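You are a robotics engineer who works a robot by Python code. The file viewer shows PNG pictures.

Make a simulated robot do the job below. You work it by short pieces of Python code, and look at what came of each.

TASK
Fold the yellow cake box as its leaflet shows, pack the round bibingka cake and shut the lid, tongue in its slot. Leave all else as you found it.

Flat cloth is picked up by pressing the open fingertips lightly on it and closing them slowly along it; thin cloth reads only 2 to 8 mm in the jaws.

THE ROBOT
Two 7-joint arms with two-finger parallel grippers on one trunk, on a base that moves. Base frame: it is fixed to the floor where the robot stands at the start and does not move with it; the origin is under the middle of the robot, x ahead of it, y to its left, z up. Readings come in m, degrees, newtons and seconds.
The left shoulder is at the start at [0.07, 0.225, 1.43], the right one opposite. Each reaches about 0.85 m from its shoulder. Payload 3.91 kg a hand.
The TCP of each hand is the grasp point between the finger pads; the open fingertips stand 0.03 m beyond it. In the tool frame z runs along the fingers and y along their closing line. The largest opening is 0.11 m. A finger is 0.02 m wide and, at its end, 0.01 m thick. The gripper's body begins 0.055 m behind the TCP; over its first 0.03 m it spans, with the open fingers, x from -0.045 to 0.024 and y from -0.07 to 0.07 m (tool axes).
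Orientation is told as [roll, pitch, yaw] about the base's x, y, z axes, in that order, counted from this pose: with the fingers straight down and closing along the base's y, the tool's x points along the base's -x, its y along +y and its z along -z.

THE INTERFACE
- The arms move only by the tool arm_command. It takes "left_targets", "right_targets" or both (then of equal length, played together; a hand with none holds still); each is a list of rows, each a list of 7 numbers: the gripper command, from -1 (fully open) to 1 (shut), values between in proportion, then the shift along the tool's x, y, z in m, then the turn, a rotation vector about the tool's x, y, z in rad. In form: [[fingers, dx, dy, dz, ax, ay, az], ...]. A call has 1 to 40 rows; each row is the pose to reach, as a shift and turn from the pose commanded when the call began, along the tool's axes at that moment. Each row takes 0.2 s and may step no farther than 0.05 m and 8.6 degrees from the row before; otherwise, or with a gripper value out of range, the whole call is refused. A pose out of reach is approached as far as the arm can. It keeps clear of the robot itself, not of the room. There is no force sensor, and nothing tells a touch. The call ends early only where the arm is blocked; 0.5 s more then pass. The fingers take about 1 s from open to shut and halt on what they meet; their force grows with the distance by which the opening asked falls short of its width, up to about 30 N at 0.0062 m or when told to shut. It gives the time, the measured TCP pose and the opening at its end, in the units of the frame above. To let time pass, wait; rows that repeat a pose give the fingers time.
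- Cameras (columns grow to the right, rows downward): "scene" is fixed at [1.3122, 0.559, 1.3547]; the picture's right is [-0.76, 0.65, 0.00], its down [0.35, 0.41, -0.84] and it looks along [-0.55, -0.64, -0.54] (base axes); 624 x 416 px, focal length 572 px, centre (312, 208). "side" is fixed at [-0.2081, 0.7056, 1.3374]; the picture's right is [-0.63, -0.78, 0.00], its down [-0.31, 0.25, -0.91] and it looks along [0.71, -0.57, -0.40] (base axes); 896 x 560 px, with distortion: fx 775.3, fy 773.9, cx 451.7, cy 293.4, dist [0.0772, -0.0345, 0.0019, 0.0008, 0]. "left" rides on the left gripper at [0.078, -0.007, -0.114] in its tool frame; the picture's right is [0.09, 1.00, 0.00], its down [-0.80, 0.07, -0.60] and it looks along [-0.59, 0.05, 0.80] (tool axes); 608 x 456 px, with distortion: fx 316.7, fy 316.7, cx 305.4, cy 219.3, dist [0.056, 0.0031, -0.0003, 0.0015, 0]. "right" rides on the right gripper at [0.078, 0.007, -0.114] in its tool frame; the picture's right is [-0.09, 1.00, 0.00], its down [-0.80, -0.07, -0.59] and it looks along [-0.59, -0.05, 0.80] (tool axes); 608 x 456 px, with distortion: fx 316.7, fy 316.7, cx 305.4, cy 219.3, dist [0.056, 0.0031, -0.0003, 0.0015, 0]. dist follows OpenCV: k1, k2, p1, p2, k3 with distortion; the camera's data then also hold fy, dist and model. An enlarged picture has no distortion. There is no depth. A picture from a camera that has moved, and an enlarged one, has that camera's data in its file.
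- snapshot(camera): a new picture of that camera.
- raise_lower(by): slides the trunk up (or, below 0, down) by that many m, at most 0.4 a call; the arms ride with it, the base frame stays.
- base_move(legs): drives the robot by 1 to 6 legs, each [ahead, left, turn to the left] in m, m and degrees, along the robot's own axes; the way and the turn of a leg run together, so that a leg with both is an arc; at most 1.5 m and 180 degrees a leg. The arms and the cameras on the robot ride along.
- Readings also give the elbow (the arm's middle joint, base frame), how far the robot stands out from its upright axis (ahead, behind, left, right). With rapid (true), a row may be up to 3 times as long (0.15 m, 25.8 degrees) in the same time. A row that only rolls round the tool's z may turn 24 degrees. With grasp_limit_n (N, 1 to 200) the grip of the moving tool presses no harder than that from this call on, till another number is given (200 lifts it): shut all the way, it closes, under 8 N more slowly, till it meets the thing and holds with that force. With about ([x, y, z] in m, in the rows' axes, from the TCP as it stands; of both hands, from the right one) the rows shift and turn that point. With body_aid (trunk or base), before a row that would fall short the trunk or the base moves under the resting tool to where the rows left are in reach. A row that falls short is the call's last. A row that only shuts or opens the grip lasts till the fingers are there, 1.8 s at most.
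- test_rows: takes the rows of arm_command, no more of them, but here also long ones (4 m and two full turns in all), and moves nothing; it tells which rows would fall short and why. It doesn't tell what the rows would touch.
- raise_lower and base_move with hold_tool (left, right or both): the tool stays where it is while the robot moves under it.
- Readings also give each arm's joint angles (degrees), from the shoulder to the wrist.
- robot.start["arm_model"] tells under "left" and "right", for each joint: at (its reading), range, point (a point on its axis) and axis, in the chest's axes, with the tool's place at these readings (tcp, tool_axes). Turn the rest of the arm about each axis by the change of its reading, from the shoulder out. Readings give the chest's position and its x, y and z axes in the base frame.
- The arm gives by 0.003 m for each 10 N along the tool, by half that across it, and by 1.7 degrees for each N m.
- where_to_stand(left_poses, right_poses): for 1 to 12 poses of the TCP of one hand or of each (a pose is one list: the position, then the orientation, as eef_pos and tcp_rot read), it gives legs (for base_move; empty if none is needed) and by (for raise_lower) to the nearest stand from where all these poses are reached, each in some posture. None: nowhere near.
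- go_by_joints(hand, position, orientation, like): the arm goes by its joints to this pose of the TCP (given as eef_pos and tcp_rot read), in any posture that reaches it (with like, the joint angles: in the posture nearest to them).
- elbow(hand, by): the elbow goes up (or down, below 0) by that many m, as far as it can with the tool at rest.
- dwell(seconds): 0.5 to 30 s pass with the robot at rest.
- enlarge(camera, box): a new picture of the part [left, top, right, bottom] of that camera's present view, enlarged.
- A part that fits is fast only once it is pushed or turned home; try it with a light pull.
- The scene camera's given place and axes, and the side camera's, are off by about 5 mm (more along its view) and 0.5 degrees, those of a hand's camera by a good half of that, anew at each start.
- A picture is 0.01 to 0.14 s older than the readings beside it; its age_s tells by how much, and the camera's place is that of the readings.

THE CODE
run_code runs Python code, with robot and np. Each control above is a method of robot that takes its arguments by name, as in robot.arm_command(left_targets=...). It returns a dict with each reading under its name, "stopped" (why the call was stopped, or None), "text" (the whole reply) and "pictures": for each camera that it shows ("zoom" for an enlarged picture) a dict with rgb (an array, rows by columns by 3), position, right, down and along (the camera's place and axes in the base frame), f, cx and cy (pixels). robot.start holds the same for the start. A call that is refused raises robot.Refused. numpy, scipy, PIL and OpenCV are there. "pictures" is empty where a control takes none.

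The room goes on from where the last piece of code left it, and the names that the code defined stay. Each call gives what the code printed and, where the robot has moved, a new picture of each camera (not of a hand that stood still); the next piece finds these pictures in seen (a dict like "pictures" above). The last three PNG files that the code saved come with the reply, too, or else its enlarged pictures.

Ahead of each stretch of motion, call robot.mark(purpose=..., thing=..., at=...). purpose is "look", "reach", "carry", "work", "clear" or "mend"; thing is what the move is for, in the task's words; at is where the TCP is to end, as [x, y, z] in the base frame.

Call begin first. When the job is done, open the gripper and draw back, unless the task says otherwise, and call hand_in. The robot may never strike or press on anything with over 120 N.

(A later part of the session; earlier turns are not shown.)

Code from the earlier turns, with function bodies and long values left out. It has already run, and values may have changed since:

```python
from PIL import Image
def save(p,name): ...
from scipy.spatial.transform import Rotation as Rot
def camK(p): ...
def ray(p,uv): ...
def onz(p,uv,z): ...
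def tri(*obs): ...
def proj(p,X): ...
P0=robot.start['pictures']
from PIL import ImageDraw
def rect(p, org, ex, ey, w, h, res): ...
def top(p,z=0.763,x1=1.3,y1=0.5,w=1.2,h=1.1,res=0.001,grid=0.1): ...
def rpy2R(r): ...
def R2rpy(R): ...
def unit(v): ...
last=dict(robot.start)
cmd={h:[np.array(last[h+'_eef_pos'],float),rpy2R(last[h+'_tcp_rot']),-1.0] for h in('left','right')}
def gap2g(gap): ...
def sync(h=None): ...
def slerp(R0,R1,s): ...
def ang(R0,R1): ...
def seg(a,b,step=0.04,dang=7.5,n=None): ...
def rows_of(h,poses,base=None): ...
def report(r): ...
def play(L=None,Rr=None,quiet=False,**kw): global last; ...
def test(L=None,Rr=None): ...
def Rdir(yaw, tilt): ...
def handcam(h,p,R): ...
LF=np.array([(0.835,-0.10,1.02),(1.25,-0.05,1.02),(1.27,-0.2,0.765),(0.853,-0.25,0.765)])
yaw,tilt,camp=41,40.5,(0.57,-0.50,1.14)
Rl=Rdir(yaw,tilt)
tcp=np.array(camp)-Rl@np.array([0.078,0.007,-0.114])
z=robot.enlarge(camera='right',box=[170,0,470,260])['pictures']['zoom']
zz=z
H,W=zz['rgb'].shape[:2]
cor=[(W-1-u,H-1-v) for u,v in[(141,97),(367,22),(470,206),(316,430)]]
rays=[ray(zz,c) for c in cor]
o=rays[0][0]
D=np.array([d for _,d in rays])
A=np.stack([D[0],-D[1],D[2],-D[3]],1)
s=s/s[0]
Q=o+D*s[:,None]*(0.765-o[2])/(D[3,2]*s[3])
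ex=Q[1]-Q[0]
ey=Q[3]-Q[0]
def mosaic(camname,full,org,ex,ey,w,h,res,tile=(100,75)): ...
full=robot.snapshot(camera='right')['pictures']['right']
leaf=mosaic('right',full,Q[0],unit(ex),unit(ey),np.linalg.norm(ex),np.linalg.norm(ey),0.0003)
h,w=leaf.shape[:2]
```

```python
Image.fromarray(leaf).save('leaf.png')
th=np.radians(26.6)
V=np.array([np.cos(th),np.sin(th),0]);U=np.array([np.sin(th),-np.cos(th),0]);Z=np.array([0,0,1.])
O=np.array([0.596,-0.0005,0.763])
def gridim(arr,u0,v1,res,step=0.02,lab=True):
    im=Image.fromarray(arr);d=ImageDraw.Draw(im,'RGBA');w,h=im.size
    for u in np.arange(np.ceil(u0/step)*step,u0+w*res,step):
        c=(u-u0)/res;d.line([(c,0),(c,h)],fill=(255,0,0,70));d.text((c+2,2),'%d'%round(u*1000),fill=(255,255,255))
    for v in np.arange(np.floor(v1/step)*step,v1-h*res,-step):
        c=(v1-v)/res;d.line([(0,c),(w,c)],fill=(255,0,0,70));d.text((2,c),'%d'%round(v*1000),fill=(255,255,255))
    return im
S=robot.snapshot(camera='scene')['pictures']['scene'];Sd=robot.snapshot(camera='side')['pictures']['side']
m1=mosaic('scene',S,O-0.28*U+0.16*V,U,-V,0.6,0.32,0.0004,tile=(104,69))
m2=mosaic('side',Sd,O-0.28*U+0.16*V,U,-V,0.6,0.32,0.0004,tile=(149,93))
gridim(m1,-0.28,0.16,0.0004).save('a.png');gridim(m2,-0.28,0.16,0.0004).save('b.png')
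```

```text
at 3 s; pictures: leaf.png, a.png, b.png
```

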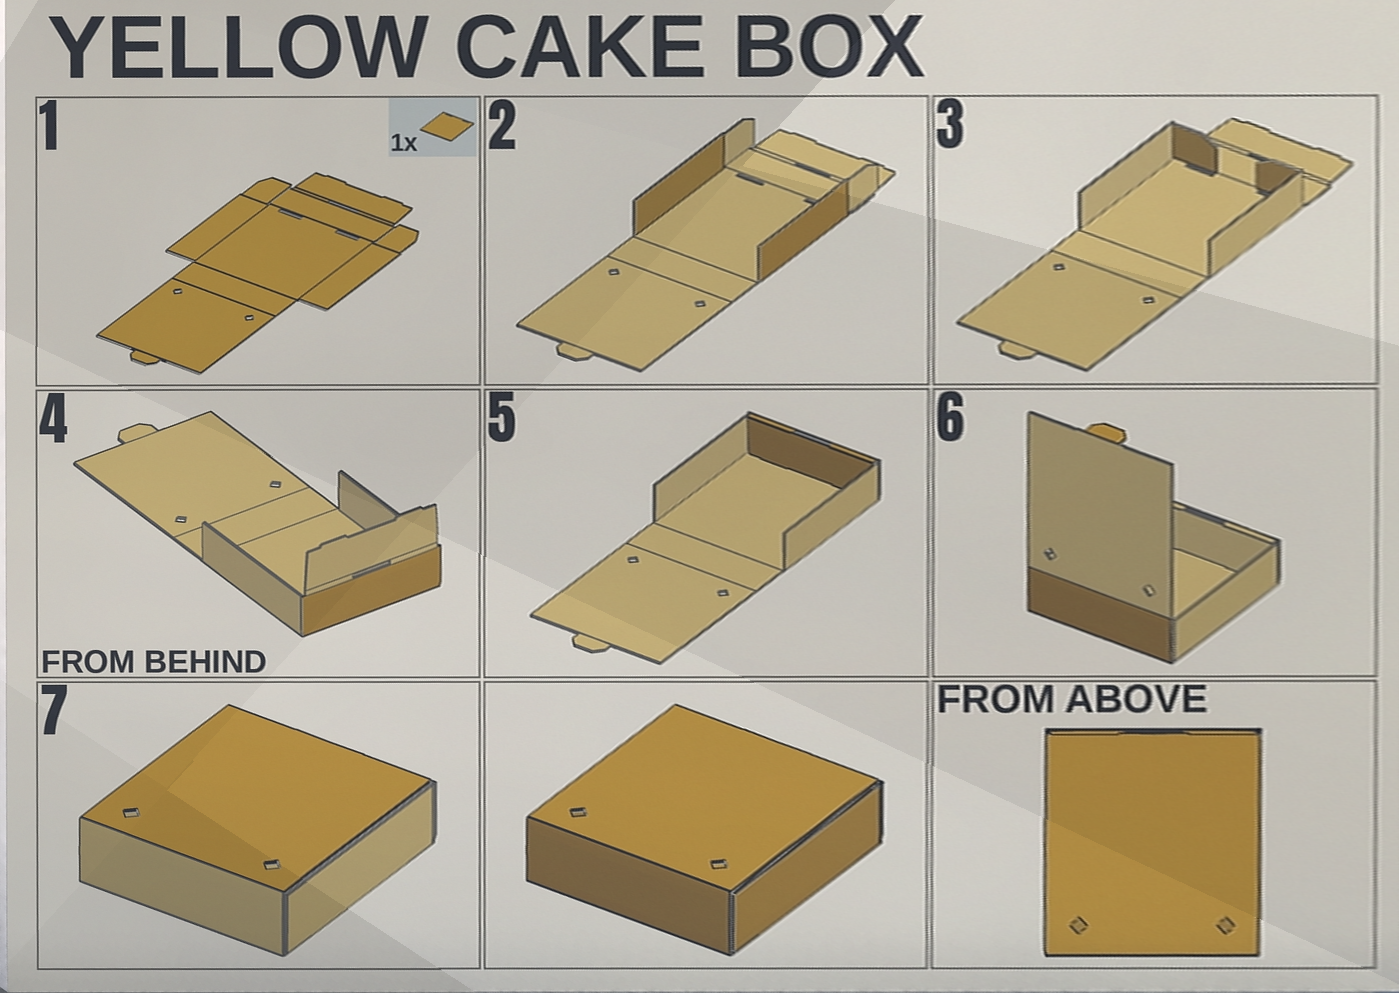

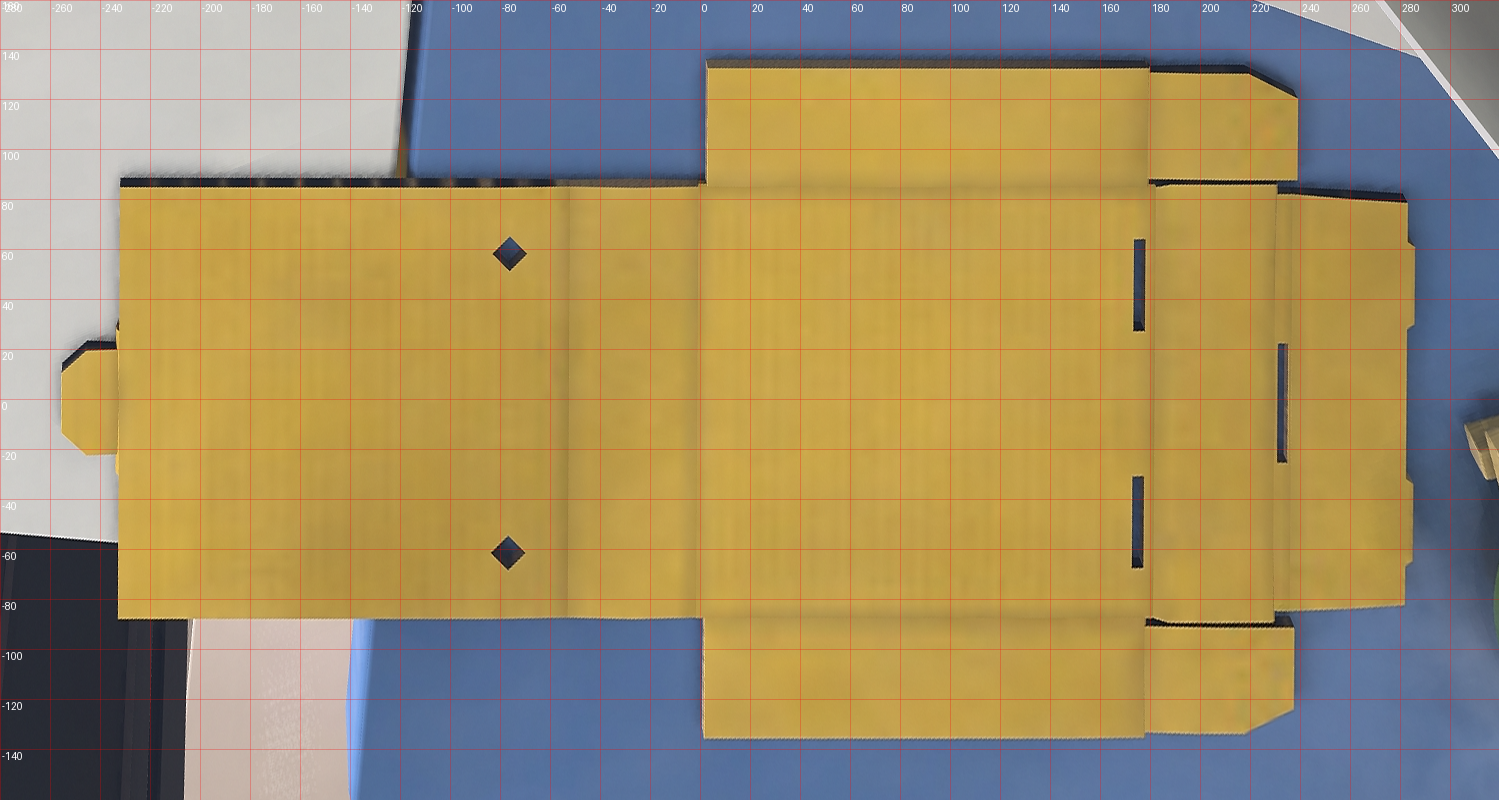

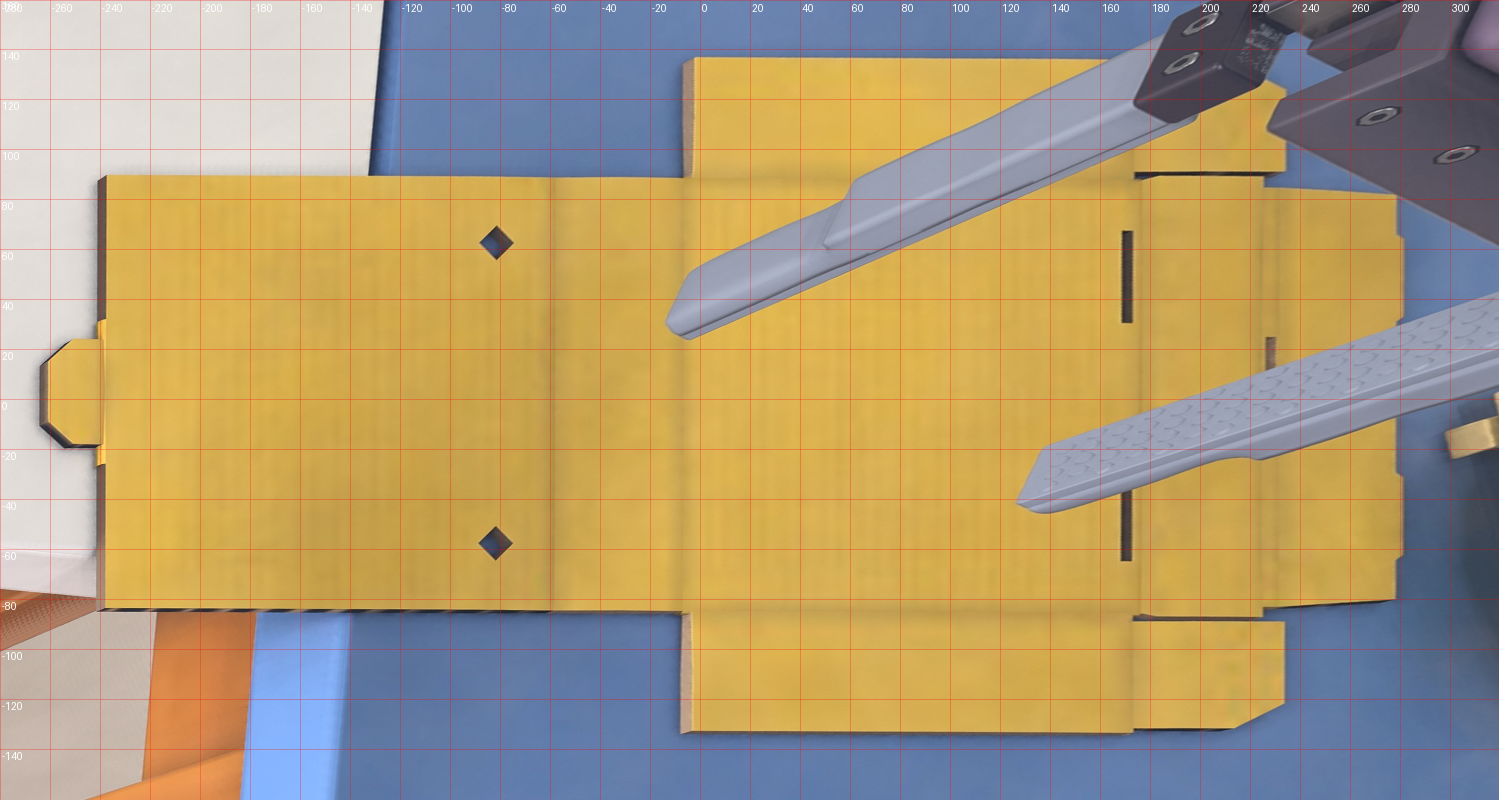

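```python
def zoom(cam,c,w,name=None,flip=False):
    H,W={'scene':(416,624),'side':(560,896),'left':(456,608),'right':(456,608)}[cam]
    h=w*H/W
    u=int(np.clip(c[0]-w/2,0,W-w));v=int(np.clip(c[1]-h/2,0,H-h))
    z=robot.enlarge(camera=cam,box=[u,v,int(u+w),int(v+h)])['pictures']['zoom']
    if name: Image.fromarray(z['rgb'][::-1,::-1] if flip else z['rgb']).save(name)
    return z
zf1=zoom('scene',(530,130),104);zf2=zoom('side',(490,320),149)
zk1=zoom('scene',(255,157),104);zk2=zoom('side',(585,265),149)
zt=zoom('side',(410,425),149);zl=zoom('left',(430,200),110)
def hcat(ims,name):
    h=max(i.shape[0] for i in ims)
    Image.fromarray(np.hstack([np.pad(i,((0,h-i.shape[0]),(0,0),(0,0))) for i in ims])).save(name)
hcat([zf1['rgb'],zf2['rgb']],'a.png');hcat([zk1['rgb'],zk2['rgb']],'b.png');hcat([zt['rgb'],zl['rgb']],'c.png')
```

```text
at 3 s; pictures: a.png, b.png, c.png
```

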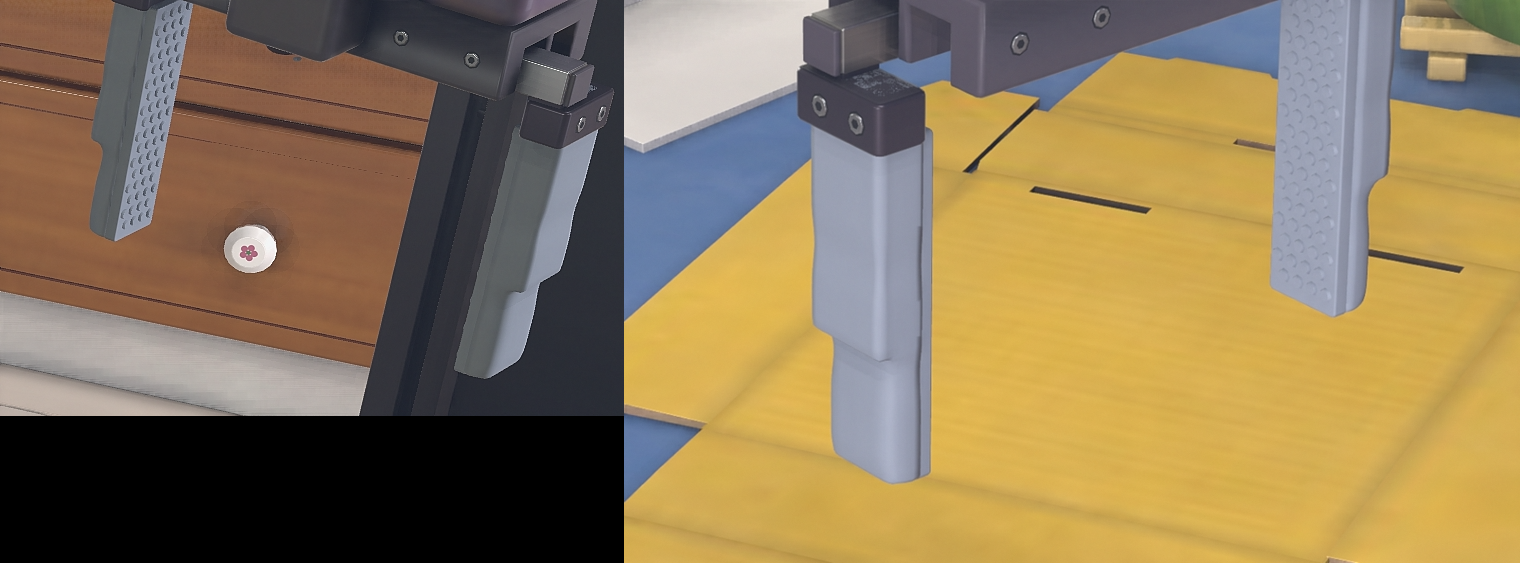

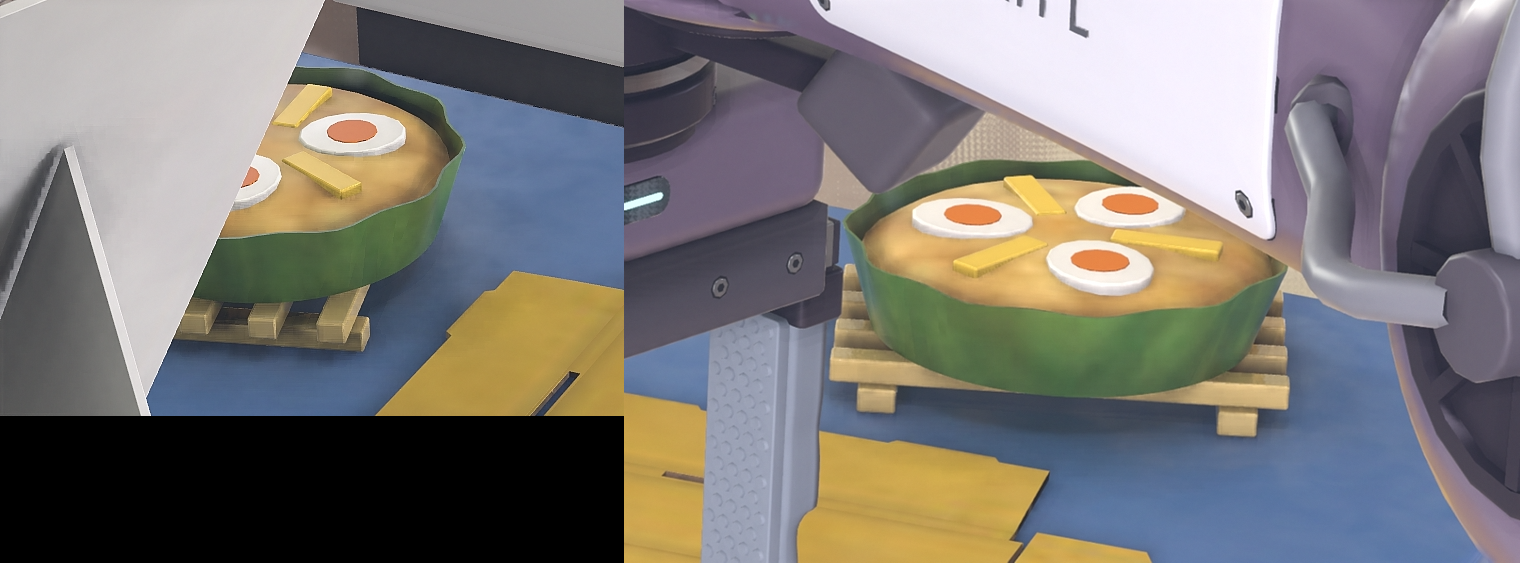

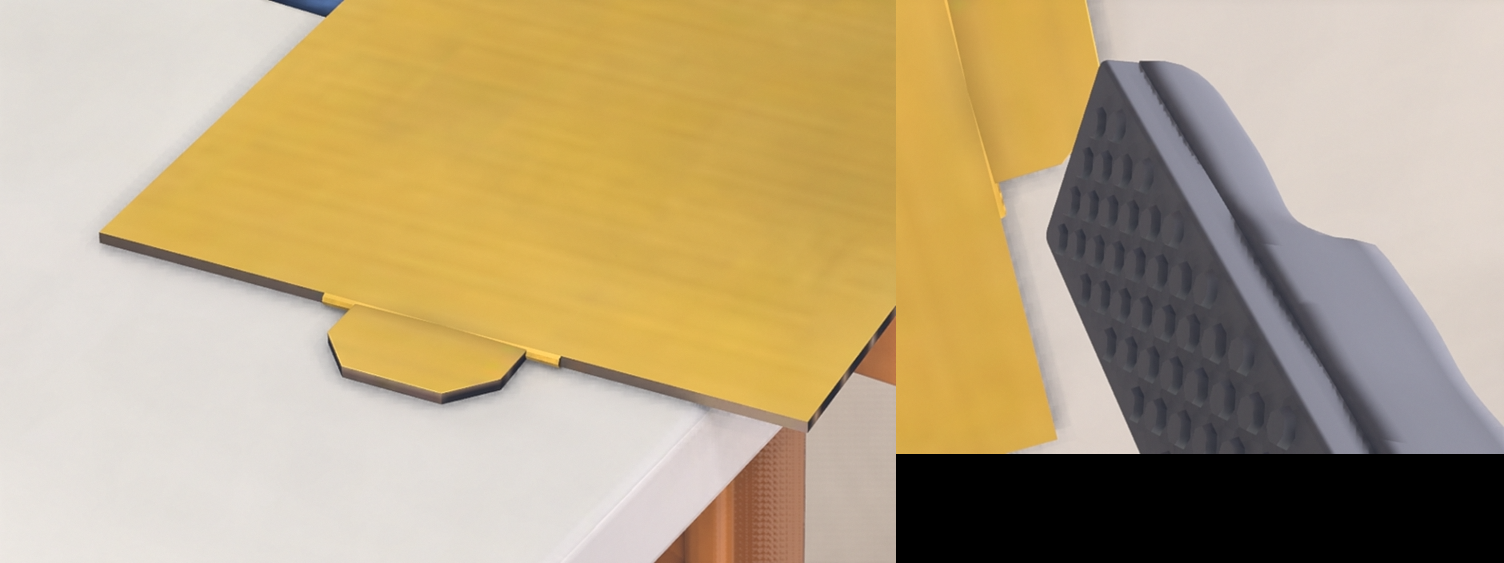

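```python
from scipy.optimize import least_squares
AM=robot.start['arm_model']
def fk(h,q):
    m=AM[h];R=np.eye(3);t=np.zeros(3);pts=[]
    for i in range(7):
        a=np.array(m['axis'][i]);p=np.array(m['point'][i]);pts.append(R@p+t)
        Ri=Rot.from_rotvec(unit(a)*np.radians(q[i]-m['at'][i])).as_matrix()
        t=R@(p-Ri@p)+t;R=R@Ri
    return R@np.array(m['tcp'])+t,R@np.array(m['tool_axes']).T,pts
def chest(x,y,hd,z): return np.array([x,y,z]),Rot.from_euler('z',hd,degrees=True).as_matrix()
def ik(h,p,R,ch,q0=None):
    c,Rc=ch;pl=Rc.T@(np.array(p)-c);Rl=Rc.T@R;rg=np.array(AM[h]['range']);mid=rg.mean(1);hw=(rg[:,1]-rg[:,0])/2
    q0=np.array(AM[h]['at'] if q0 is None else q0,float)
    def f(q):
        a,b,_=fk(h,q);return np.r_[(a-pl)*1000,Rot.from_matrix(Rl.T@b).as_rotvec()*300,0.5*((q-mid)/hw)**3,0.004*(q-np.array(AM[h]['at']))[:3]]
    s=least_squares(f,np.clip(q0,rg[:,0]+1,rg[:,1]-1),bounds=(rg[:,0],rg[:,1]),max_nfev=60)
    return s.x.round(0),round(float(np.linalg.norm(f(s.x)[:6])),1),(Rc@fk(h,s.x)[2][3]+c).round(2)
Ob=O-0.06*U-0.03*V;Ob[2]=0.76
def B(u,v,z=0): return Ob+(u*U+v*V+z*Z)/1000
yb=np.degrees(th)
cake=np.array([0.705,-0.352,0.79])
poses=[('left','hold',B(47,0,33),Rdir(yb-90,25)),('right','far',B(130,85,30),Rdir(yb+90,0)),('right','near',B(130,-85,30),Rdir(yb+90,0)),
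('right','ear',B(220,90,50),Rdir(yb+90,0)),('right','front',B(235,0,30),Rdir(yb,0)),('right','front2',B(150,0,100),Rdir(yb,0)),
('left','cake',cake-0.075*U+0.02*Z,Rdir(yb-90,15)),('right','cake',cake+0.075*U+0.02*Z,Rdir(yb+90,15)),('left','lid',B(-200,-85,10),Rdir(yb,45))]
for st in[(0.13,-0.24,22,1.26),(0.14,-0.27,22,1.24),(0.1,-0.2,22,1.26)]:
    print(st,'edge dist',0.374-np.dot(st[:2],[0.928,0.373]))
    for h,n,p,R in poses: print('  ',h,n,*ik(h,p,R,chest(*st)))
def pl(p,R): return [float(v) for v in p]+[float(v) for v in R2rpy(R)]
print(robot.where_to_stand(left_poses=[pl(p,R) for h,n,p,R in poses if h=='left'],right_poses=[pl(p,R) for h,n,p,R in poses if h=='right'])['text'])
print(last['stands out'],last['robot x, y, heading'],last['chest position'])
```

```text
(0.13, -0.24, 22, 1.26) edge dist 0.34287999999999996
   left hold [ 15. -19.  19.  75. -62. -87. -38.] 0.0 [ 0.22 -0.05  0.99]
   right far [ 43.  -9. -20.  38. -40. -79. -35.] 0.0 [ 0.45 -0.29  1.06]
   right near [  3.  -2. -28.  93.  -3. -96. -64.] 0.0 [ 0.3  -0.39  0.96]
   right ear [ 38.  -3.  -8.  49. -44. -86. -43.] 0.0 [ 0.45 -0.33  1.04]
   right front [ 13.  -3.  -9.  80. -11. -94.  16.] 0.0 [ 0.35 -0.37  0.97]
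   right front2 [  18.   -5.  -26.   85.   14. -104.    8.] 0.0 [ 0.36 -0.35  0.98]
   left cake [ 47. -23. -50.  33. -52. -50.  18.] 28.2 [ 0.35 -0.05  1.09]
   right cake [  25.    1.   43.   71.  -25. -103. -108.] 0.0 [ 0.41 -0.39  1.  ]
   left lid [-36.  27.  -5. 112.   4. -31.  28.] 0.0 [-0.08  0.06  1.03]
(0.14, -0.27, 22, 1.24) edge dist 0.34479
   left hold [ 19. -23.  31.  77. -71. -96. -37.] 0.0 [ 0.26 -0.1   0.98]
   right far [ 46. -12. -20.  35. -39. -80. -33.] 0.0 [ 0.46 -0.3   1.05]
   right near [  6.  -4. -33.  92.   2. -99. -63.] 0.0 [ 0.32 -0.41  0.95]
   right ear [ 39.  -6.  -8.  49. -42. -89. -42.] 0.0 [ 0.46 -0.34  1.02]
   right front [ 15.  -4. -16.  81.   4. -97.   8.] 0.0 [ 0.36 -0.39  0.96]
   right front2 [  21.   -8.  -29.   83.   15. -106.   11.] 0.0 [ 0.38 -0.36  0.97]
   left cake [ 50. -23. -47.  31. -58. -52.  19.] 5.8 [ 0.37 -0.08  1.08]
   right cake [  23.   -2.   35.   79.   -9. -106. -117.] 0.0 [ 0.41 -0.4   0.97]
   left lid [-38.  17.   9. 114. -10. -32.  24.] 0.0 [-0.06 -0.01  1.  ]
(0.1, -0.2, 22, 1.26) edge dist 0.3558
   left hold [ 17. -15.   7.  69. -58. -80. -30.] 0.0 [0.2  0.   0.99]
   right far [ 42.  -5. -15.  41. -39. -80. -42.] 0.0 [ 0.43 -0.27  1.05]
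   right near [  1.  -1. -22.  95.  -0. -96. -73.] 0.0 [ 0.26 -0.36  0.96]
   right ear [ 39.  -0.  -4.  48. -42. -86. -50.] 0.0 [ 0.43 -0.31  1.04]
   right front [ 15.  -2.  -2.  79. -18. -94.  15.] 0.0 [ 0.33 -0.34  0.98]
   right front2 [  18.   -3.  -20.   86.   14. -104.    2.] 0.0 [ 0.34 -0.32  0.98]
   left cake [ 48. -23. -57.  35. -50. -44.  22.] 66.2 [ 0.32 -0.01  1.09]
   right cake [  32.   10.   46.   57.  -39. -100.  -99.] 0.0 [ 0.42 -0.38  1.02]
   left lid [-29.  31. -19. 111.  16. -36.  28.] 0.0 [-0.08  0.13  1.02]
legs: [[0.225, -0.3, 0.0], [0.0, 0.0, 30.0]]
by: -0.3
[0.736, 0.265, 0.281, 0.556] [-0.0023, -0.0016, -0.2] [0.0047, -0.0015, 1.4301]
at 3 s; pictures: scene, side
```

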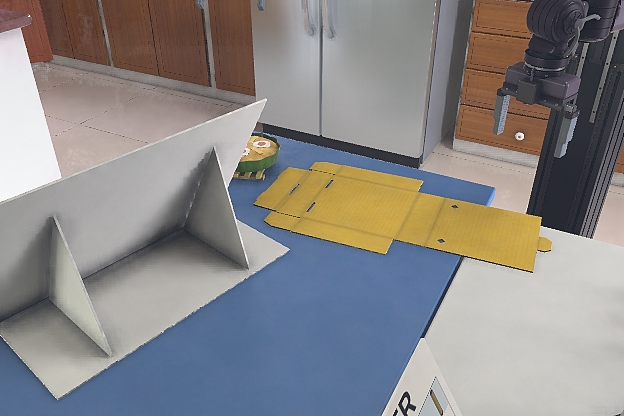

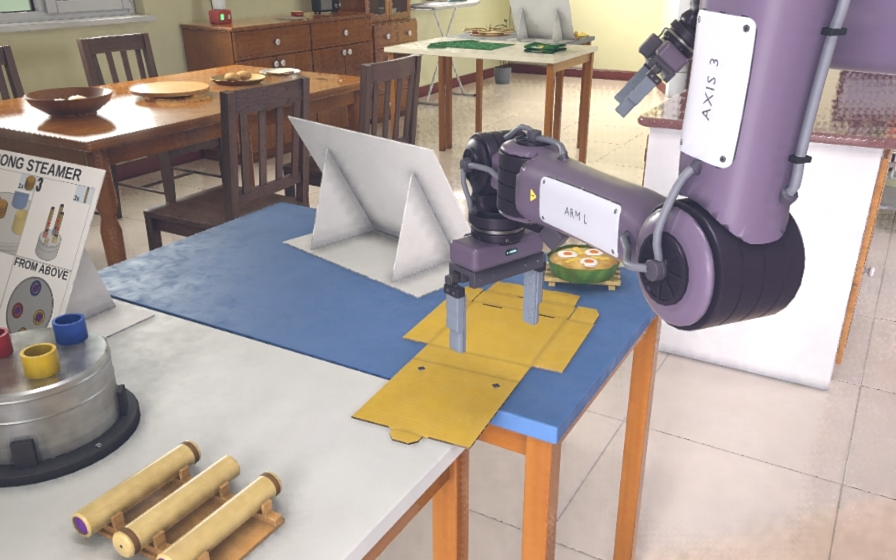

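```python
print('leg foot',onz(P0['left'],(310,35),0),onz(P0['left'],(275,8),0))
for uv in[(526,450),(543,452),(558,448)]: print(onz(P0['side'],uv,0.725))
def marg(h,q):
    rg=np.array(AM[h]['range']);return np.minimum(q-rg[:,0],rg[:,1]-q).min()
for st in[(0.15,-0.24,22,1.26),(0.15,-0.24,15,1.26),(0.16,-0.22,15,1.26),(0.17,-0.25,10,1.26),(0.17,-0.25,10,1.30),(0.17,-0.28,15,1.26),(0.2,-0.32,15,1.26)]:
    print(st,'edge dist',round(0.374-np.dot(st[:2],[0.928,0.373]),3))
    o=[]
    for h,n,p,R in poses:
        q,e,el=ik(h,p,R,chest(*st));o.append('%s:%d/%d'%(h[0]+n,marg(h,q),e))
    print('   ',' '.join(o))
```

```text
leg foot [0.4683 0.1352 0.    ] [0.4158 0.0351 0.    ]
[0.4053 0.0844 0.725 ]
[0.388  0.0698 0.725 ]
[0.3819 0.0476 0.725 ]
(0.15, -0.24, 22, 1.26) edge dist 0.324
    lhold:1/0 rfar:14/0 rnear:19/0 rear:19/0 rfront:20/0 rfront2:10/0 lcake:0/15 rcake:11/0 llid:25/0
(0.15, -0.24, 15, 1.26) edge dist 0.324
    lhold:0/0 rfar:7/0 rnear:19/0 rear:15/0 rfront:17/0 rfront2:12/0 lcake:4/0 rcake:13/0 llid:19/0
(0.16, -0.22, 15, 1.26) edge dist 0.308
    lhold:0/0 rfar:10/0 rnear:19/0 rear:16/0 rfront:19/0 rfront2:10/0 lcake:3/0 rcake:12/0 llid:15/0
(0.17, -0.25, 10, 1.26) edge dist 0.309
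    lhold:0/13 rfar:0/1 rnear:16/0 rear:9/0 rfront:14/0 rfront2:9/0 lcake:7/0 rcake:13/0 llid:13/0
(0.17, -0.25, 10, 1.3) edge dist 0.309
    lhold:2/0 rfar:0/12 rnear:17/0 rear:8/0 rfront:18/0 rfront2:9/0 lcake:9/0 rcake:21/0 llid:16/0
(0.17, -0.28, 15, 1.26) edge dist 0.321
    lhold:0/7 rfar:0/0 rnear:16/0 rear:11/0 rfront:15/0 rfront2:10/0 lcake:7/0 rcake:13/0 llid:20/0
(0.2, -0.32, 15, 1.26) edge dist 0.308
    lhold:0/17 rfar:0/19 rnear:12/0 rear:7/0 rfront:13/0 rfront2:6/0 lcake:10/0 rcake:12/0 llid:23/0
at 3 s; pictures: none, as the robot has not moved
```

```python
for st in[(0.11,-0.14,22,1.26),(0.10,-0.12,22,1.28),(0.11,-0.14,18,1.28),(0.12,-0.17,22,1.28)]:
    print(st,'edge dist',round(0.374-np.dot(st[:2],[0.928,0.373]),3))
    for h,n,p,R in poses[:6]+[('left','hold0',B(107,30,33),Rdir(yb-90,25)),('left','hold15',B(52,0,33),Rdir(yb-90,15))]: print('  ',h,n,*ik(h,p,R,chest(*st)))
```

```text
(0.11, -0.14, 22, 1.26) edge dist 0.324
   left hold [ 15. -13.  -6.  72. -61. -74. -16.] 0.0 [0.2  0.07 0.98]
   right far [ 30.  -2.  -7.  58. -45. -87. -42.] 0.0 [ 0.41 -0.25  1.01]
   right near [ -7.   3. -17. 104.   4. -96. -82.] 0.0 [ 0.24 -0.34  0.96]
   right ear [ 29.   1.   5.  62. -41. -92. -58.] 0.0 [ 0.41 -0.27  1.01]
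   right front [  8.   1.  -3.  87.  15. -95. -16.] 0.0 [ 0.31 -0.3   0.97]
   right front2 [  11.    1.  -16.   96.   15. -107.   -3.] 0.0 [ 0.32 -0.3   0.97]
   left hold0 [ 26. -14. -15.  56. -50. -67. -16.] 0.0 [0.25 0.08 1.01]
   left hold15 [ 16. -13. -14.  71. -51. -82. -18.] 0.0 [0.21 0.07 0.99]
(0.1, -0.12, 22, 1.28) edge dist 0.326
   left hold [ 16. -11. -13.  67. -53. -69. -18.] 0.0 [0.19 0.1  1.  ]
   right far [ 30.   0.  -8.  55. -42. -84. -46.] 0.0 [ 0.4  -0.24  1.03]
   right near [ -8.   1. -11. 101.  -4. -93. -80.] 0.0 [ 0.22 -0.32  0.98]
   right ear [ 31.   5.   4.  57. -45. -87. -55.] 0.0 [ 0.41 -0.26  1.03]
   right front [  9.   1.   9.  82. -25. -92.  12.] 0.0 [ 0.31 -0.28  0.99]
   right front2 [   9.    2.  -13.   94.   16. -104.   -7.] 0.0 [ 0.31 -0.28  0.99]
   left hold0 [ 28. -15. -19.  49. -43. -62. -21.] 0.0 [0.25 0.09 1.04]
   left hold15 [ 20. -11. -20.  65. -47. -76. -17.] 0.0 [0.21 0.1  1.01]
(0.11, -0.14, 18, 1.28) edge dist 0.324
   left hold [ 11. -12.  -2.  74. -54. -74. -24.] 0.0 [0.19 0.06 1.  ]
   right far [ 36.  -3. -16.  47. -42. -80. -42.] 0.0 [ 0.42 -0.25  1.05]
   right near [ -4.   1. -17.  98. -10. -93. -72.] 0.0 [ 0.24 -0.33  0.98]
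   right ear [ 35.   2.  -5.  50. -46. -84. -50.] 0.0 [ 0.43 -0.28  1.05]
   right front [ 13.  -0.   2.  78. -35. -91.  24.] 0.0 [ 0.33 -0.31  0.99]
   right front2 [  12.   -1.  -19.   90.   14. -103.   -3.] 0.0 [ 0.32 -0.3   0.99]
   left hold0 [ 22. -12. -12.  59. -46. -67. -22.] 0.0 [0.25 0.07 1.02]
   left hold15 [ 14.  -9. -12.  73. -48. -79. -20.] 0.0 [0.21 0.07 1.  ]
(0.12, -0.17, 22, 1.28) edge dist 0.326
   left hold [ 12. -13.  -0.  72. -56. -75. -27.] 0.0 [0.2  0.03 1.  ]
   right far [ 34.  -3. -14.  50. -43. -81. -39.] 0.0 [ 0.43 -0.27  1.04]
   right near [ -5.   1. -19.  98.  -8. -93. -68.] 0.0 [ 0.26 -0.36  0.98]
   right ear [ 32.   2.  -2.  55. -46. -86. -48.] 0.0 [ 0.43 -0.3   1.04]
   right front [  9.  -1.   1.  83. -21. -92.  16.] 0.0 [ 0.33 -0.33  0.99]
   right front2 [  11.   -1.  -19.   92.   14. -103.    1.] 0.0 [ 0.33 -0.32  0.99]
   left hold0 [ 24. -12. -12.  57. -50. -66. -21.] 0.0 [0.25 0.06 1.02]
   left hold15 [ 15.  -9. -12.  71. -52. -79. -20.] 0.0 [0.21 0.05 1.  ]
at 3 s; pictures: none, as the robot has not moved
```

```python
sync()
ST=(0.11,-0.14,22.0);DZ=-0.16
def unride(p,R):
    Rz=Rot.from_euler('z',-ST[2]-0.2,degrees=True).as_matrix()
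    return Rz@(np.array(p)-[ST[0],ST[1],0])+[0,0,-DZ],Rz@R
RH=Rdir(yb-90,22)
pL,RL=unride(B(85,30,125),RH);pR,RR=unride(B(260,-20,150),Rdir(yb+90,0))
print(pL,pR)
n=16
Lp=seg(cmd['left'],[pL,RL,gap2g(0.08)],n=n);Rp=seg(cmd['right'],[pR,RR,-1],n=n)
t=test(Lp,Rp)
if 'every row is in reach' in t['text']:
    robot.mark(purpose='reach',thing='yellow cake box',at=[float(v) for v in pL])
    r=play(Lp,Rp); print(r['stands out'])
```

```text
[ 0.5046 -0.0794  1.045 ] [ 0.4682 -0.2577  1.07  ]
left hand would fall short: row 8, 9, 10, 11, 12, 13, 14, 15, 16 (row 8: the arm would meet the robot's body; short by 0.014 m and 5.0 degrees; another posture of the arm reaches the last pose; with body_aid the robot looks for a place from which the rows are in reach)
at 3 s; pictures: scene, side
```

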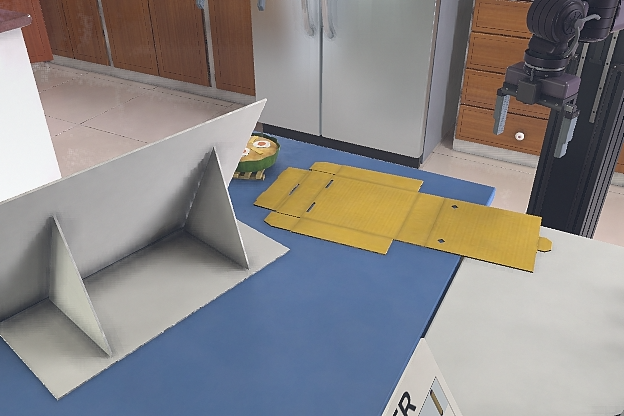

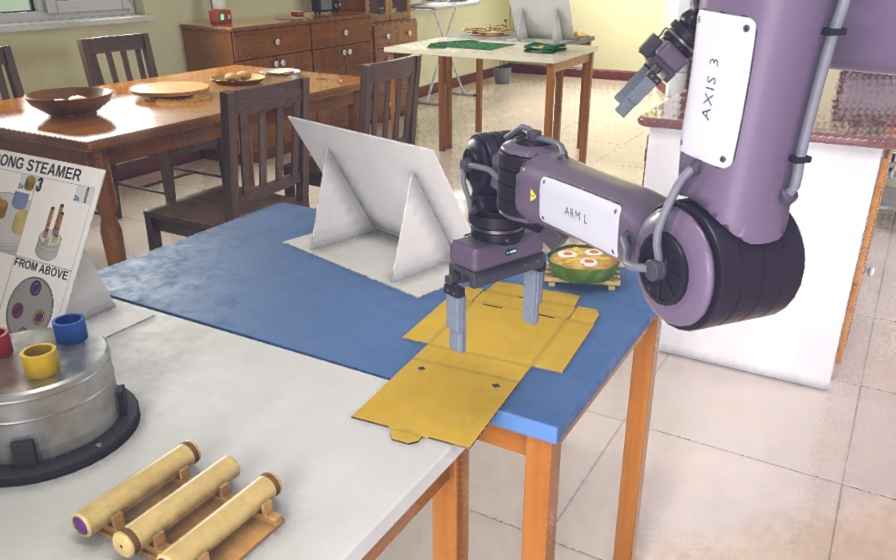

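```python
def tq(L=None,Rr=None):
    a={}
    if L: a['left_targets']=rows_of('left',L)
    if Rr: a['right_targets']=rows_of('right',Rr)
    return robot.test_rows(**a)['text']
for tilt in(0,8,15,22):
    Rh=Rdir(yb-90,tilt)
    seq=[list(unride(B(*b),Rh))+[-0.5] for b in[(85,30,125),(107,30,33),(47,0,33)]]
    print(tilt,tq(L=seq)[:260])
print(ik('left',pL,RL,chest(0.004,-0.002,0,1.43)))
```

```text
0 left hand would fall short: row 1, 2, 3 (row 1: the arm would meet the robot's body; short by 0.083 m and 30.0 degrees; another posture of the arm reaches the last pose; with body_aid the robot looks for a place from which the rows are in reach)
8 left hand would fall short: row 1, 2, 3 (row 1: the arm would meet the robot's body; short by 0.097 m and 35.0 degrees; another posture of the arm reaches the last pose; with body_aid the robot looks for a place from which the rows are in reach)
15 left hand would fall short: row 1, 2, 3 (row 1: the arm would meet the robot's body; short by 0.124 m and 44.0 degrees; another posture of the arm reaches the last pose; with body_aid the robot looks for a place from which the rows are in reach)
22 left hand would fall short: row 1, 2, 3 (row 1: the arm would meet the robot's body; short by 0.135 m and 49.0 degrees; another posture of the arm reaches the last pose; with body_aid the robot looks for a place from which the rows are in reach)
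(array([ 25., -23.,   1.,  68., -72., -90.,  -5.]), 0.0, array([0.21, 0.11, 1.19]))
at 3 s; pictures: scene, side
```

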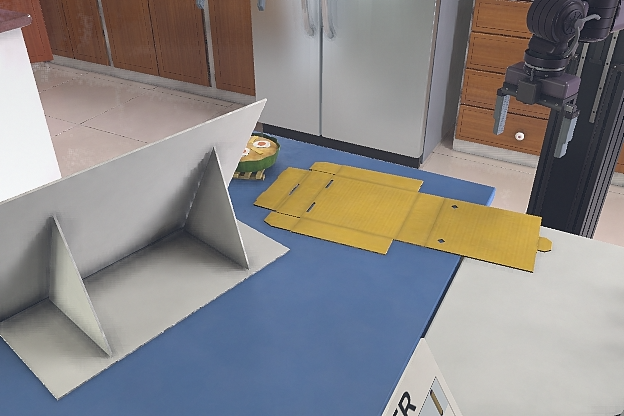

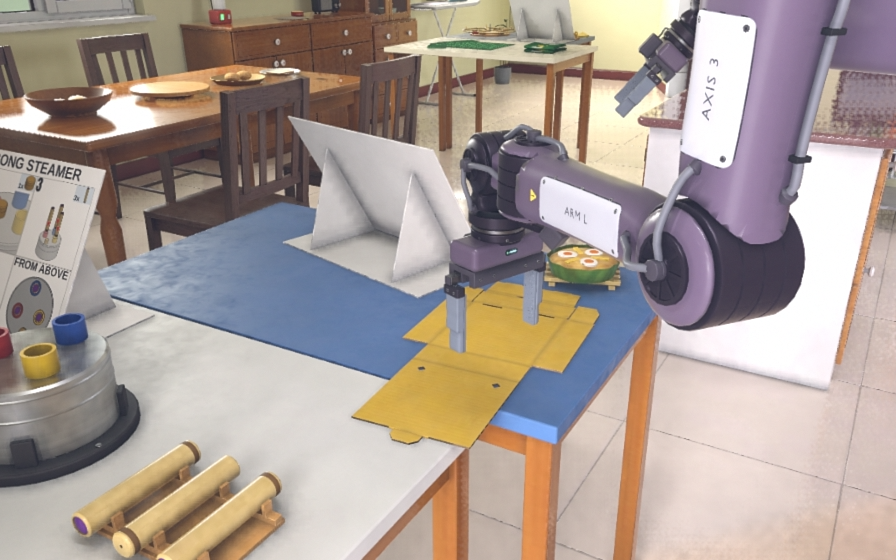

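```python
p0,R0,_=cmd['left']
print('rot only',tq(L=[[p0,RL,-1]])[:150])
print('yaw only',tq(L=[[p0,Rdir(-85,0),-1]])[:150])
print('pos only',tq(L=[[pL,R0,-1]])[:150])
for y in(0.05,0,-0.05,-0.1):
    for z in (0.95,1.045):
        print(y,z,tq(L=[[np.array([0.5,y,z]),Rdir(-85,0),-1]])[:120])
print('via out',tq(L=[[np.array([0.5,0.2,1.045]),R0,-1],[pL,RL,-1]])[:200])
```

```text
rot only every row is in reach
yaw only every row is in reach
pos only left hand would fall short: row 1 (row 1: the arm would meet the robot's body; short by 0.092 m and 0.0 degrees; another posture of the arm reaches th
0.05 0.95 every row is in reach
0.05 1.045 every row is in reach
0 0.95 every row is in reach
0 1.045 every row is in reach
-0.05 0.95 every row is in reach
-0.05 1.045 left hand would fall short: row 1 (row 1: the arm would meet the robot's body; short by 0.036 m and 15.0 degrees; anothe
-0.1 0.95 left hand would fall short: row 1 (row 1: the arm would meet the robot's body; short by 0.008 m and 3.0 degrees; the las
-0.1 1.045 left hand would fall short: row 1 (row 1: the arm would meet the robot's body; short by 0.101 m and 34.0 degrees; anothe
via out left hand would fall short: row 1, 2 (row 1: the arm would meet the robot's body; short by 0.068 m and 0.0 degrees; another posture of the arm reaches the last pose; with body_aid the robot looks for
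at 3 s; pictures: scene, side
```

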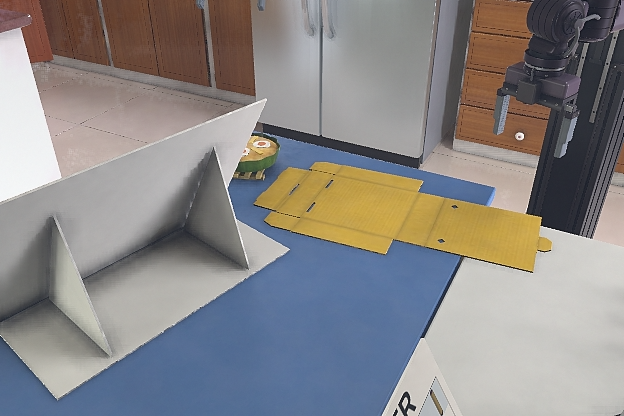

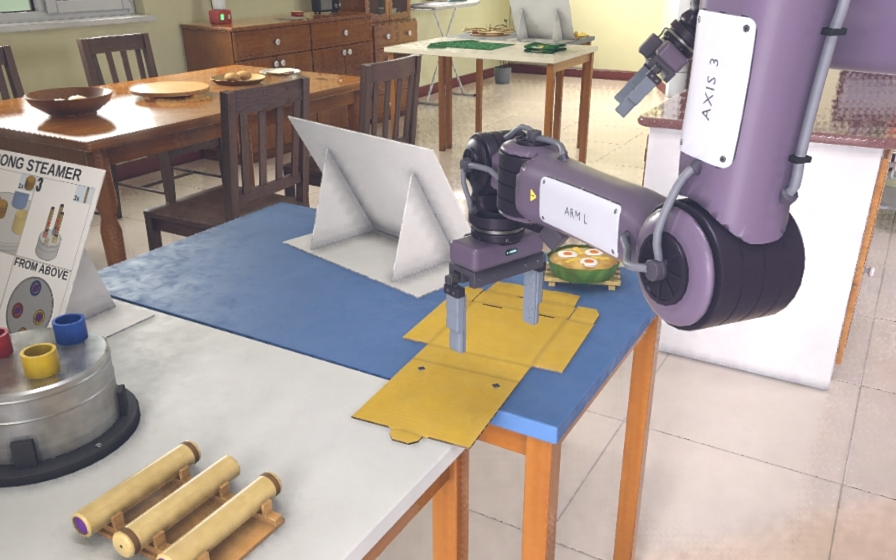

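```python
for DZ in(-0.10,-0.13,-0.16):
  for tilt in(22,30):
    Rh=Rdir(yb-90,tilt)
    seq=[list(unride(B(*b),Rh))+[-0.5] for b in[(107,30,33),(47,0,33),(47,0,80),(20,0,130)]]
    print(DZ,tilt,tq(L=seq)[:160])
  seq=[list(unride(B(*b),Rdir(yb+y,0)))+[-1] for b,y in[((260,-20,150),90),((130,85,30),90),((130,85,100),90),((130,-85,100),90),((130,-85,30),90),((220,90,100),90),((235,0,30),0),((150,0,100),0),((150,0,140),0)]]
  print(DZ,'R',tq(Rr=seq)[:200])
```

```text
-0.1 22 every row is in reach
-0.1 30 every row is in reach
-0.1 R every row is in reach
-0.13 22 every row is in reach
-0.13 30 every row is in reach
-0.13 R every row is in reach
-0.16 22 every row is in reach
-0.16 30 every row is in reach
-0.16 R every row is in reach
at 3 s; pictures: scene, side
```

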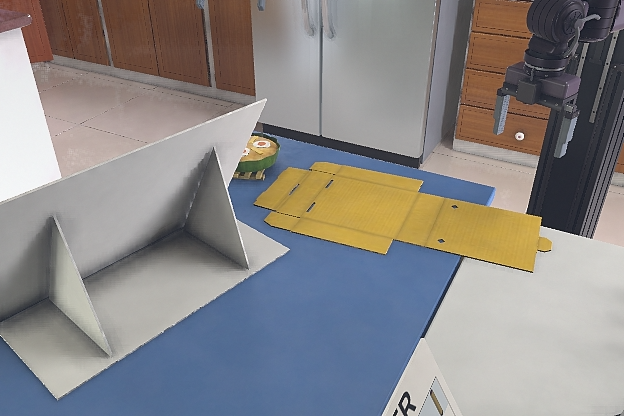

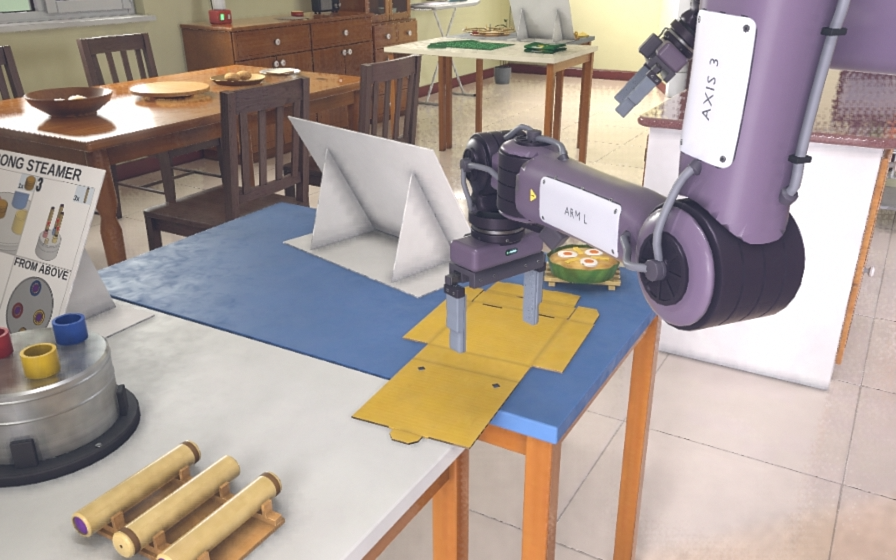

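```python
DZ=-0.12
RH=Rdir(yb-90,25)
pL,RL=unride(B(85,30,85),RH);pR,RR=unride(B(265,-20,140),Rdir(yb+90,0))
print(pL,pR)
n=13
Lp=seg(cmd['left'],[pL,RL,gap2g(0.08)],n=n);Rp=seg(cmd['right'],[pR,RR,-1],n=n)
t=tq(Lp,Rp);print(t)
if 'every row is in reach' in t:
    robot.mark(purpose='reach',thing='yellow cake box',at=[float(v) for v in pL])
    r=play(Lp,Rp); print(r['stands out'])
```

```text
[ 0.5046 -0.0794  0.965 ] [ 0.4686 -0.2627  1.02  ]
every row is in reach
t 8.3 stopped None
left [ 0.5057 -0.0796  0.9647] [0.0, -25.0, -85.6] gap 0.08 err mm [ 1.1 -0.2 -0.3] deg 0.0 [25.9, -8.9, -17.8, 60.3, -60.8, -63.8, -5.4]
right [ 0.469  -0.2624  1.0194] [-0.1, -0.2, 94.9] gap 0.1098 err mm [ 0.4  0.3 -0.6] deg 0.5 [5.7, -4.2, 12.5, 100.8, -19.0, -106.0, -88.6]
[0.561, 0.265, 0.287, 0.367]
at 8 s; pictures: scene, right, left, side
```

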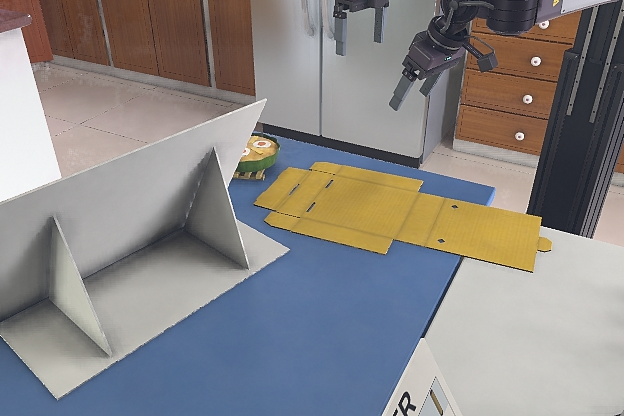

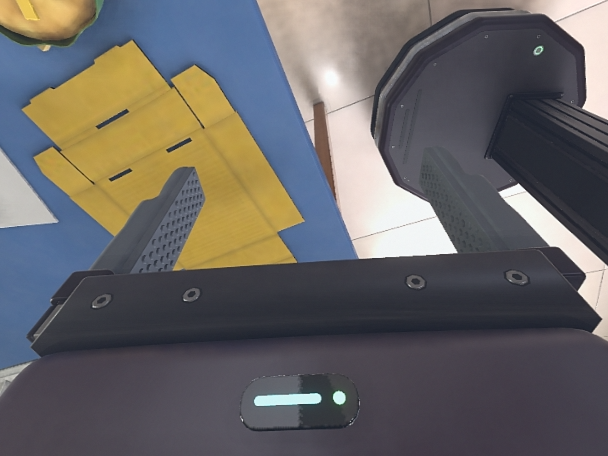

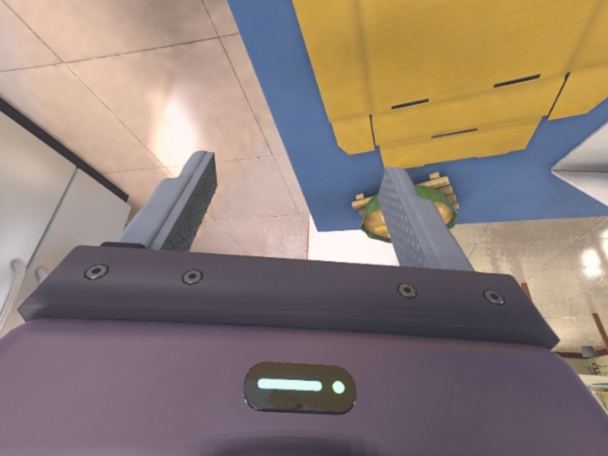

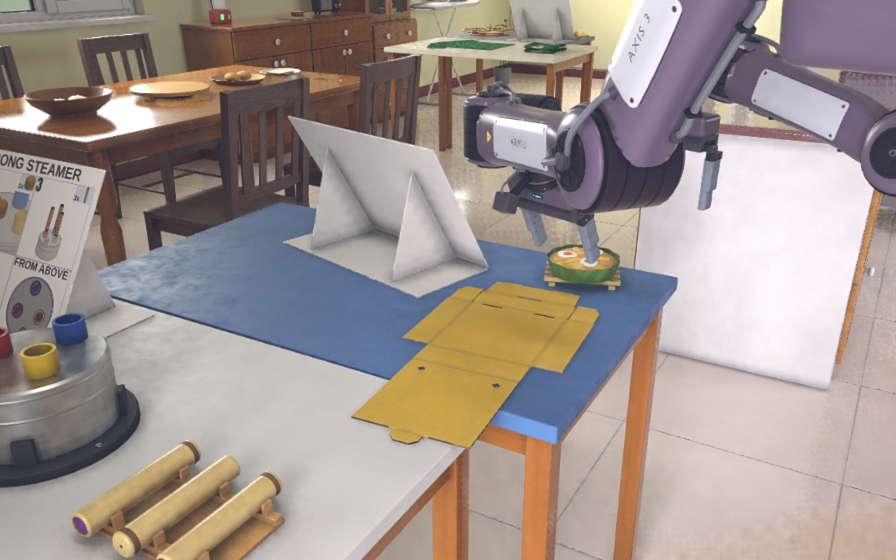

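```python
TILE={'scene':(104,69),'side':(149,93),'left':(152,114),'right':(152,114)}
def mosaic2(camname,org,ex,ey,w,h,res,tile=None):
    full=robot.snapshot(camera=camname)['pictures'][camname];tile=tile or TILE[camname]
    H,W=full['rgb'].shape[:2]
    out=rect(full,org,ex,ey,w,h,res)
    g=np.array([np.array(org)+a*w*np.array(ex)+b*h*np.array(ey) for a in np.linspace(0,1,40) for b in np.linspace(0,1,40)])
    dep=(g-full['position'])@full['along'];g=g[dep>0.02]
    uv=proj(full,g);uv=uv[(uv[:,0]>0)&(uv[:,0]<W)&(uv[:,1]>0)&(uv[:,1]<(H if camname in('scene','side') else 275))]
    if len(uv)==0: return out,full
    u0,v0=np.maximum(uv.min(0)-3,0);u1,v1=np.minimum(uv.max(0)+3,[W,H])
    for u in np.arange(u0,u1,tile[0]-14):
        for v in np.arange(v0,v1,tile[1]-14):
            uu=int(min(u,W-tile[0]));vv=int(min(v,H-tile[1]))
            if not ((uv[:,0]>uu)&(uv[:,0]<uu+tile[0])&(uv[:,1]>vv)&(uv[:,1]<vv+tile[1])).any(): continue
            t=robot.enlarge(camera=camname,box=[uu,vv,uu+tile[0],vv+tile[1]])['pictures']['zoom']
            im=rect(t,org,ex,ey,w,h,res);m=dict(t);mm=np.zeros_like(t['rgb']);mm[4:-4,4:-4]=255;m['rgb']=mm
            m=rect(m,org,ex,ey,w,h,res)[...,0]>250
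            out[m]=im[m]
    return out,full
views=[]
def grab(cam,Oc=None,Uc=None,Vc=None):
    Oc=O if Oc is None else Oc;Uc=U if Uc is None else Uc;Vc=V if Vc is None else Vc
    m,full=mosaic2(cam,Oc-0.28*Uc+0.16*Vc,Uc,-Vc,0.6,0.32,0.0004)
    views.append(dict(cam=cam,m=m,pic=full,O=Oc.copy(),U=Uc.copy(),V=Vc.copy()));return m
for c in('scene','side','left','right'): grab(c)
ftz={h:[zoom(h,c,102) for c in cs] for h,cs in(('left',[(205,170),(395,185)]),('right',[(190,185),(430,165)]))}
ftread=dict(last)
robot.mark(purpose='reach',thing='yellow cake box',at=[float(v) for v in B(85,30,85)])
a=np.radians(11);d=np.array([ST[0]+0.0023,ST[1]+0.0016])
r=robot.base_move(legs=[[float(d[0]),float(d[1]),0],[0,0,22.2]]);last.update(r);print(r['text'])
```

```text
t: 11.1
left_eef_pos: [0.6109, -0.0241, 0.965]
left_tcp_rot: [-0.1, -24.9, -63.7]
left_finger_gap: 0.08
left_joint angles: [25.8, -9.0, -17.7, 60.5, -61.1, -64.0, -5.2]
left_elbow: [0.2495, 0.1008, 1.1724]
right_eef_pos: [0.6456, -0.2091, 1.0195]
right_tcp_rot: [-0.1, -0.2, 116.7]
right_finger_gap: 0.1098
right_joint angles: [5.7, -4.2, 12.5, 100.8, -19.0, -106.0, -88.6]
right_elbow: [0.2989, -0.2884, 1.1313]
trunk travel left (down, up): [-0.925, 0.015]
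robot x, y, heading: [0.112, -0.1386, 22.0]
stands out: [0.56, 0.265, 0.286, 0.368]
chest position: [0.1183, -0.1394, 1.43]
chest axes: [[0.9274, 0.374, -0.0035], [-0.374, 0.9274, 0.0016], [0.0039, -0.0002, 1.0]]
at 11 s; pictures: scene, right, left, side, 131_zoom.png, 132_zoom.png, 133_zoom.png
```

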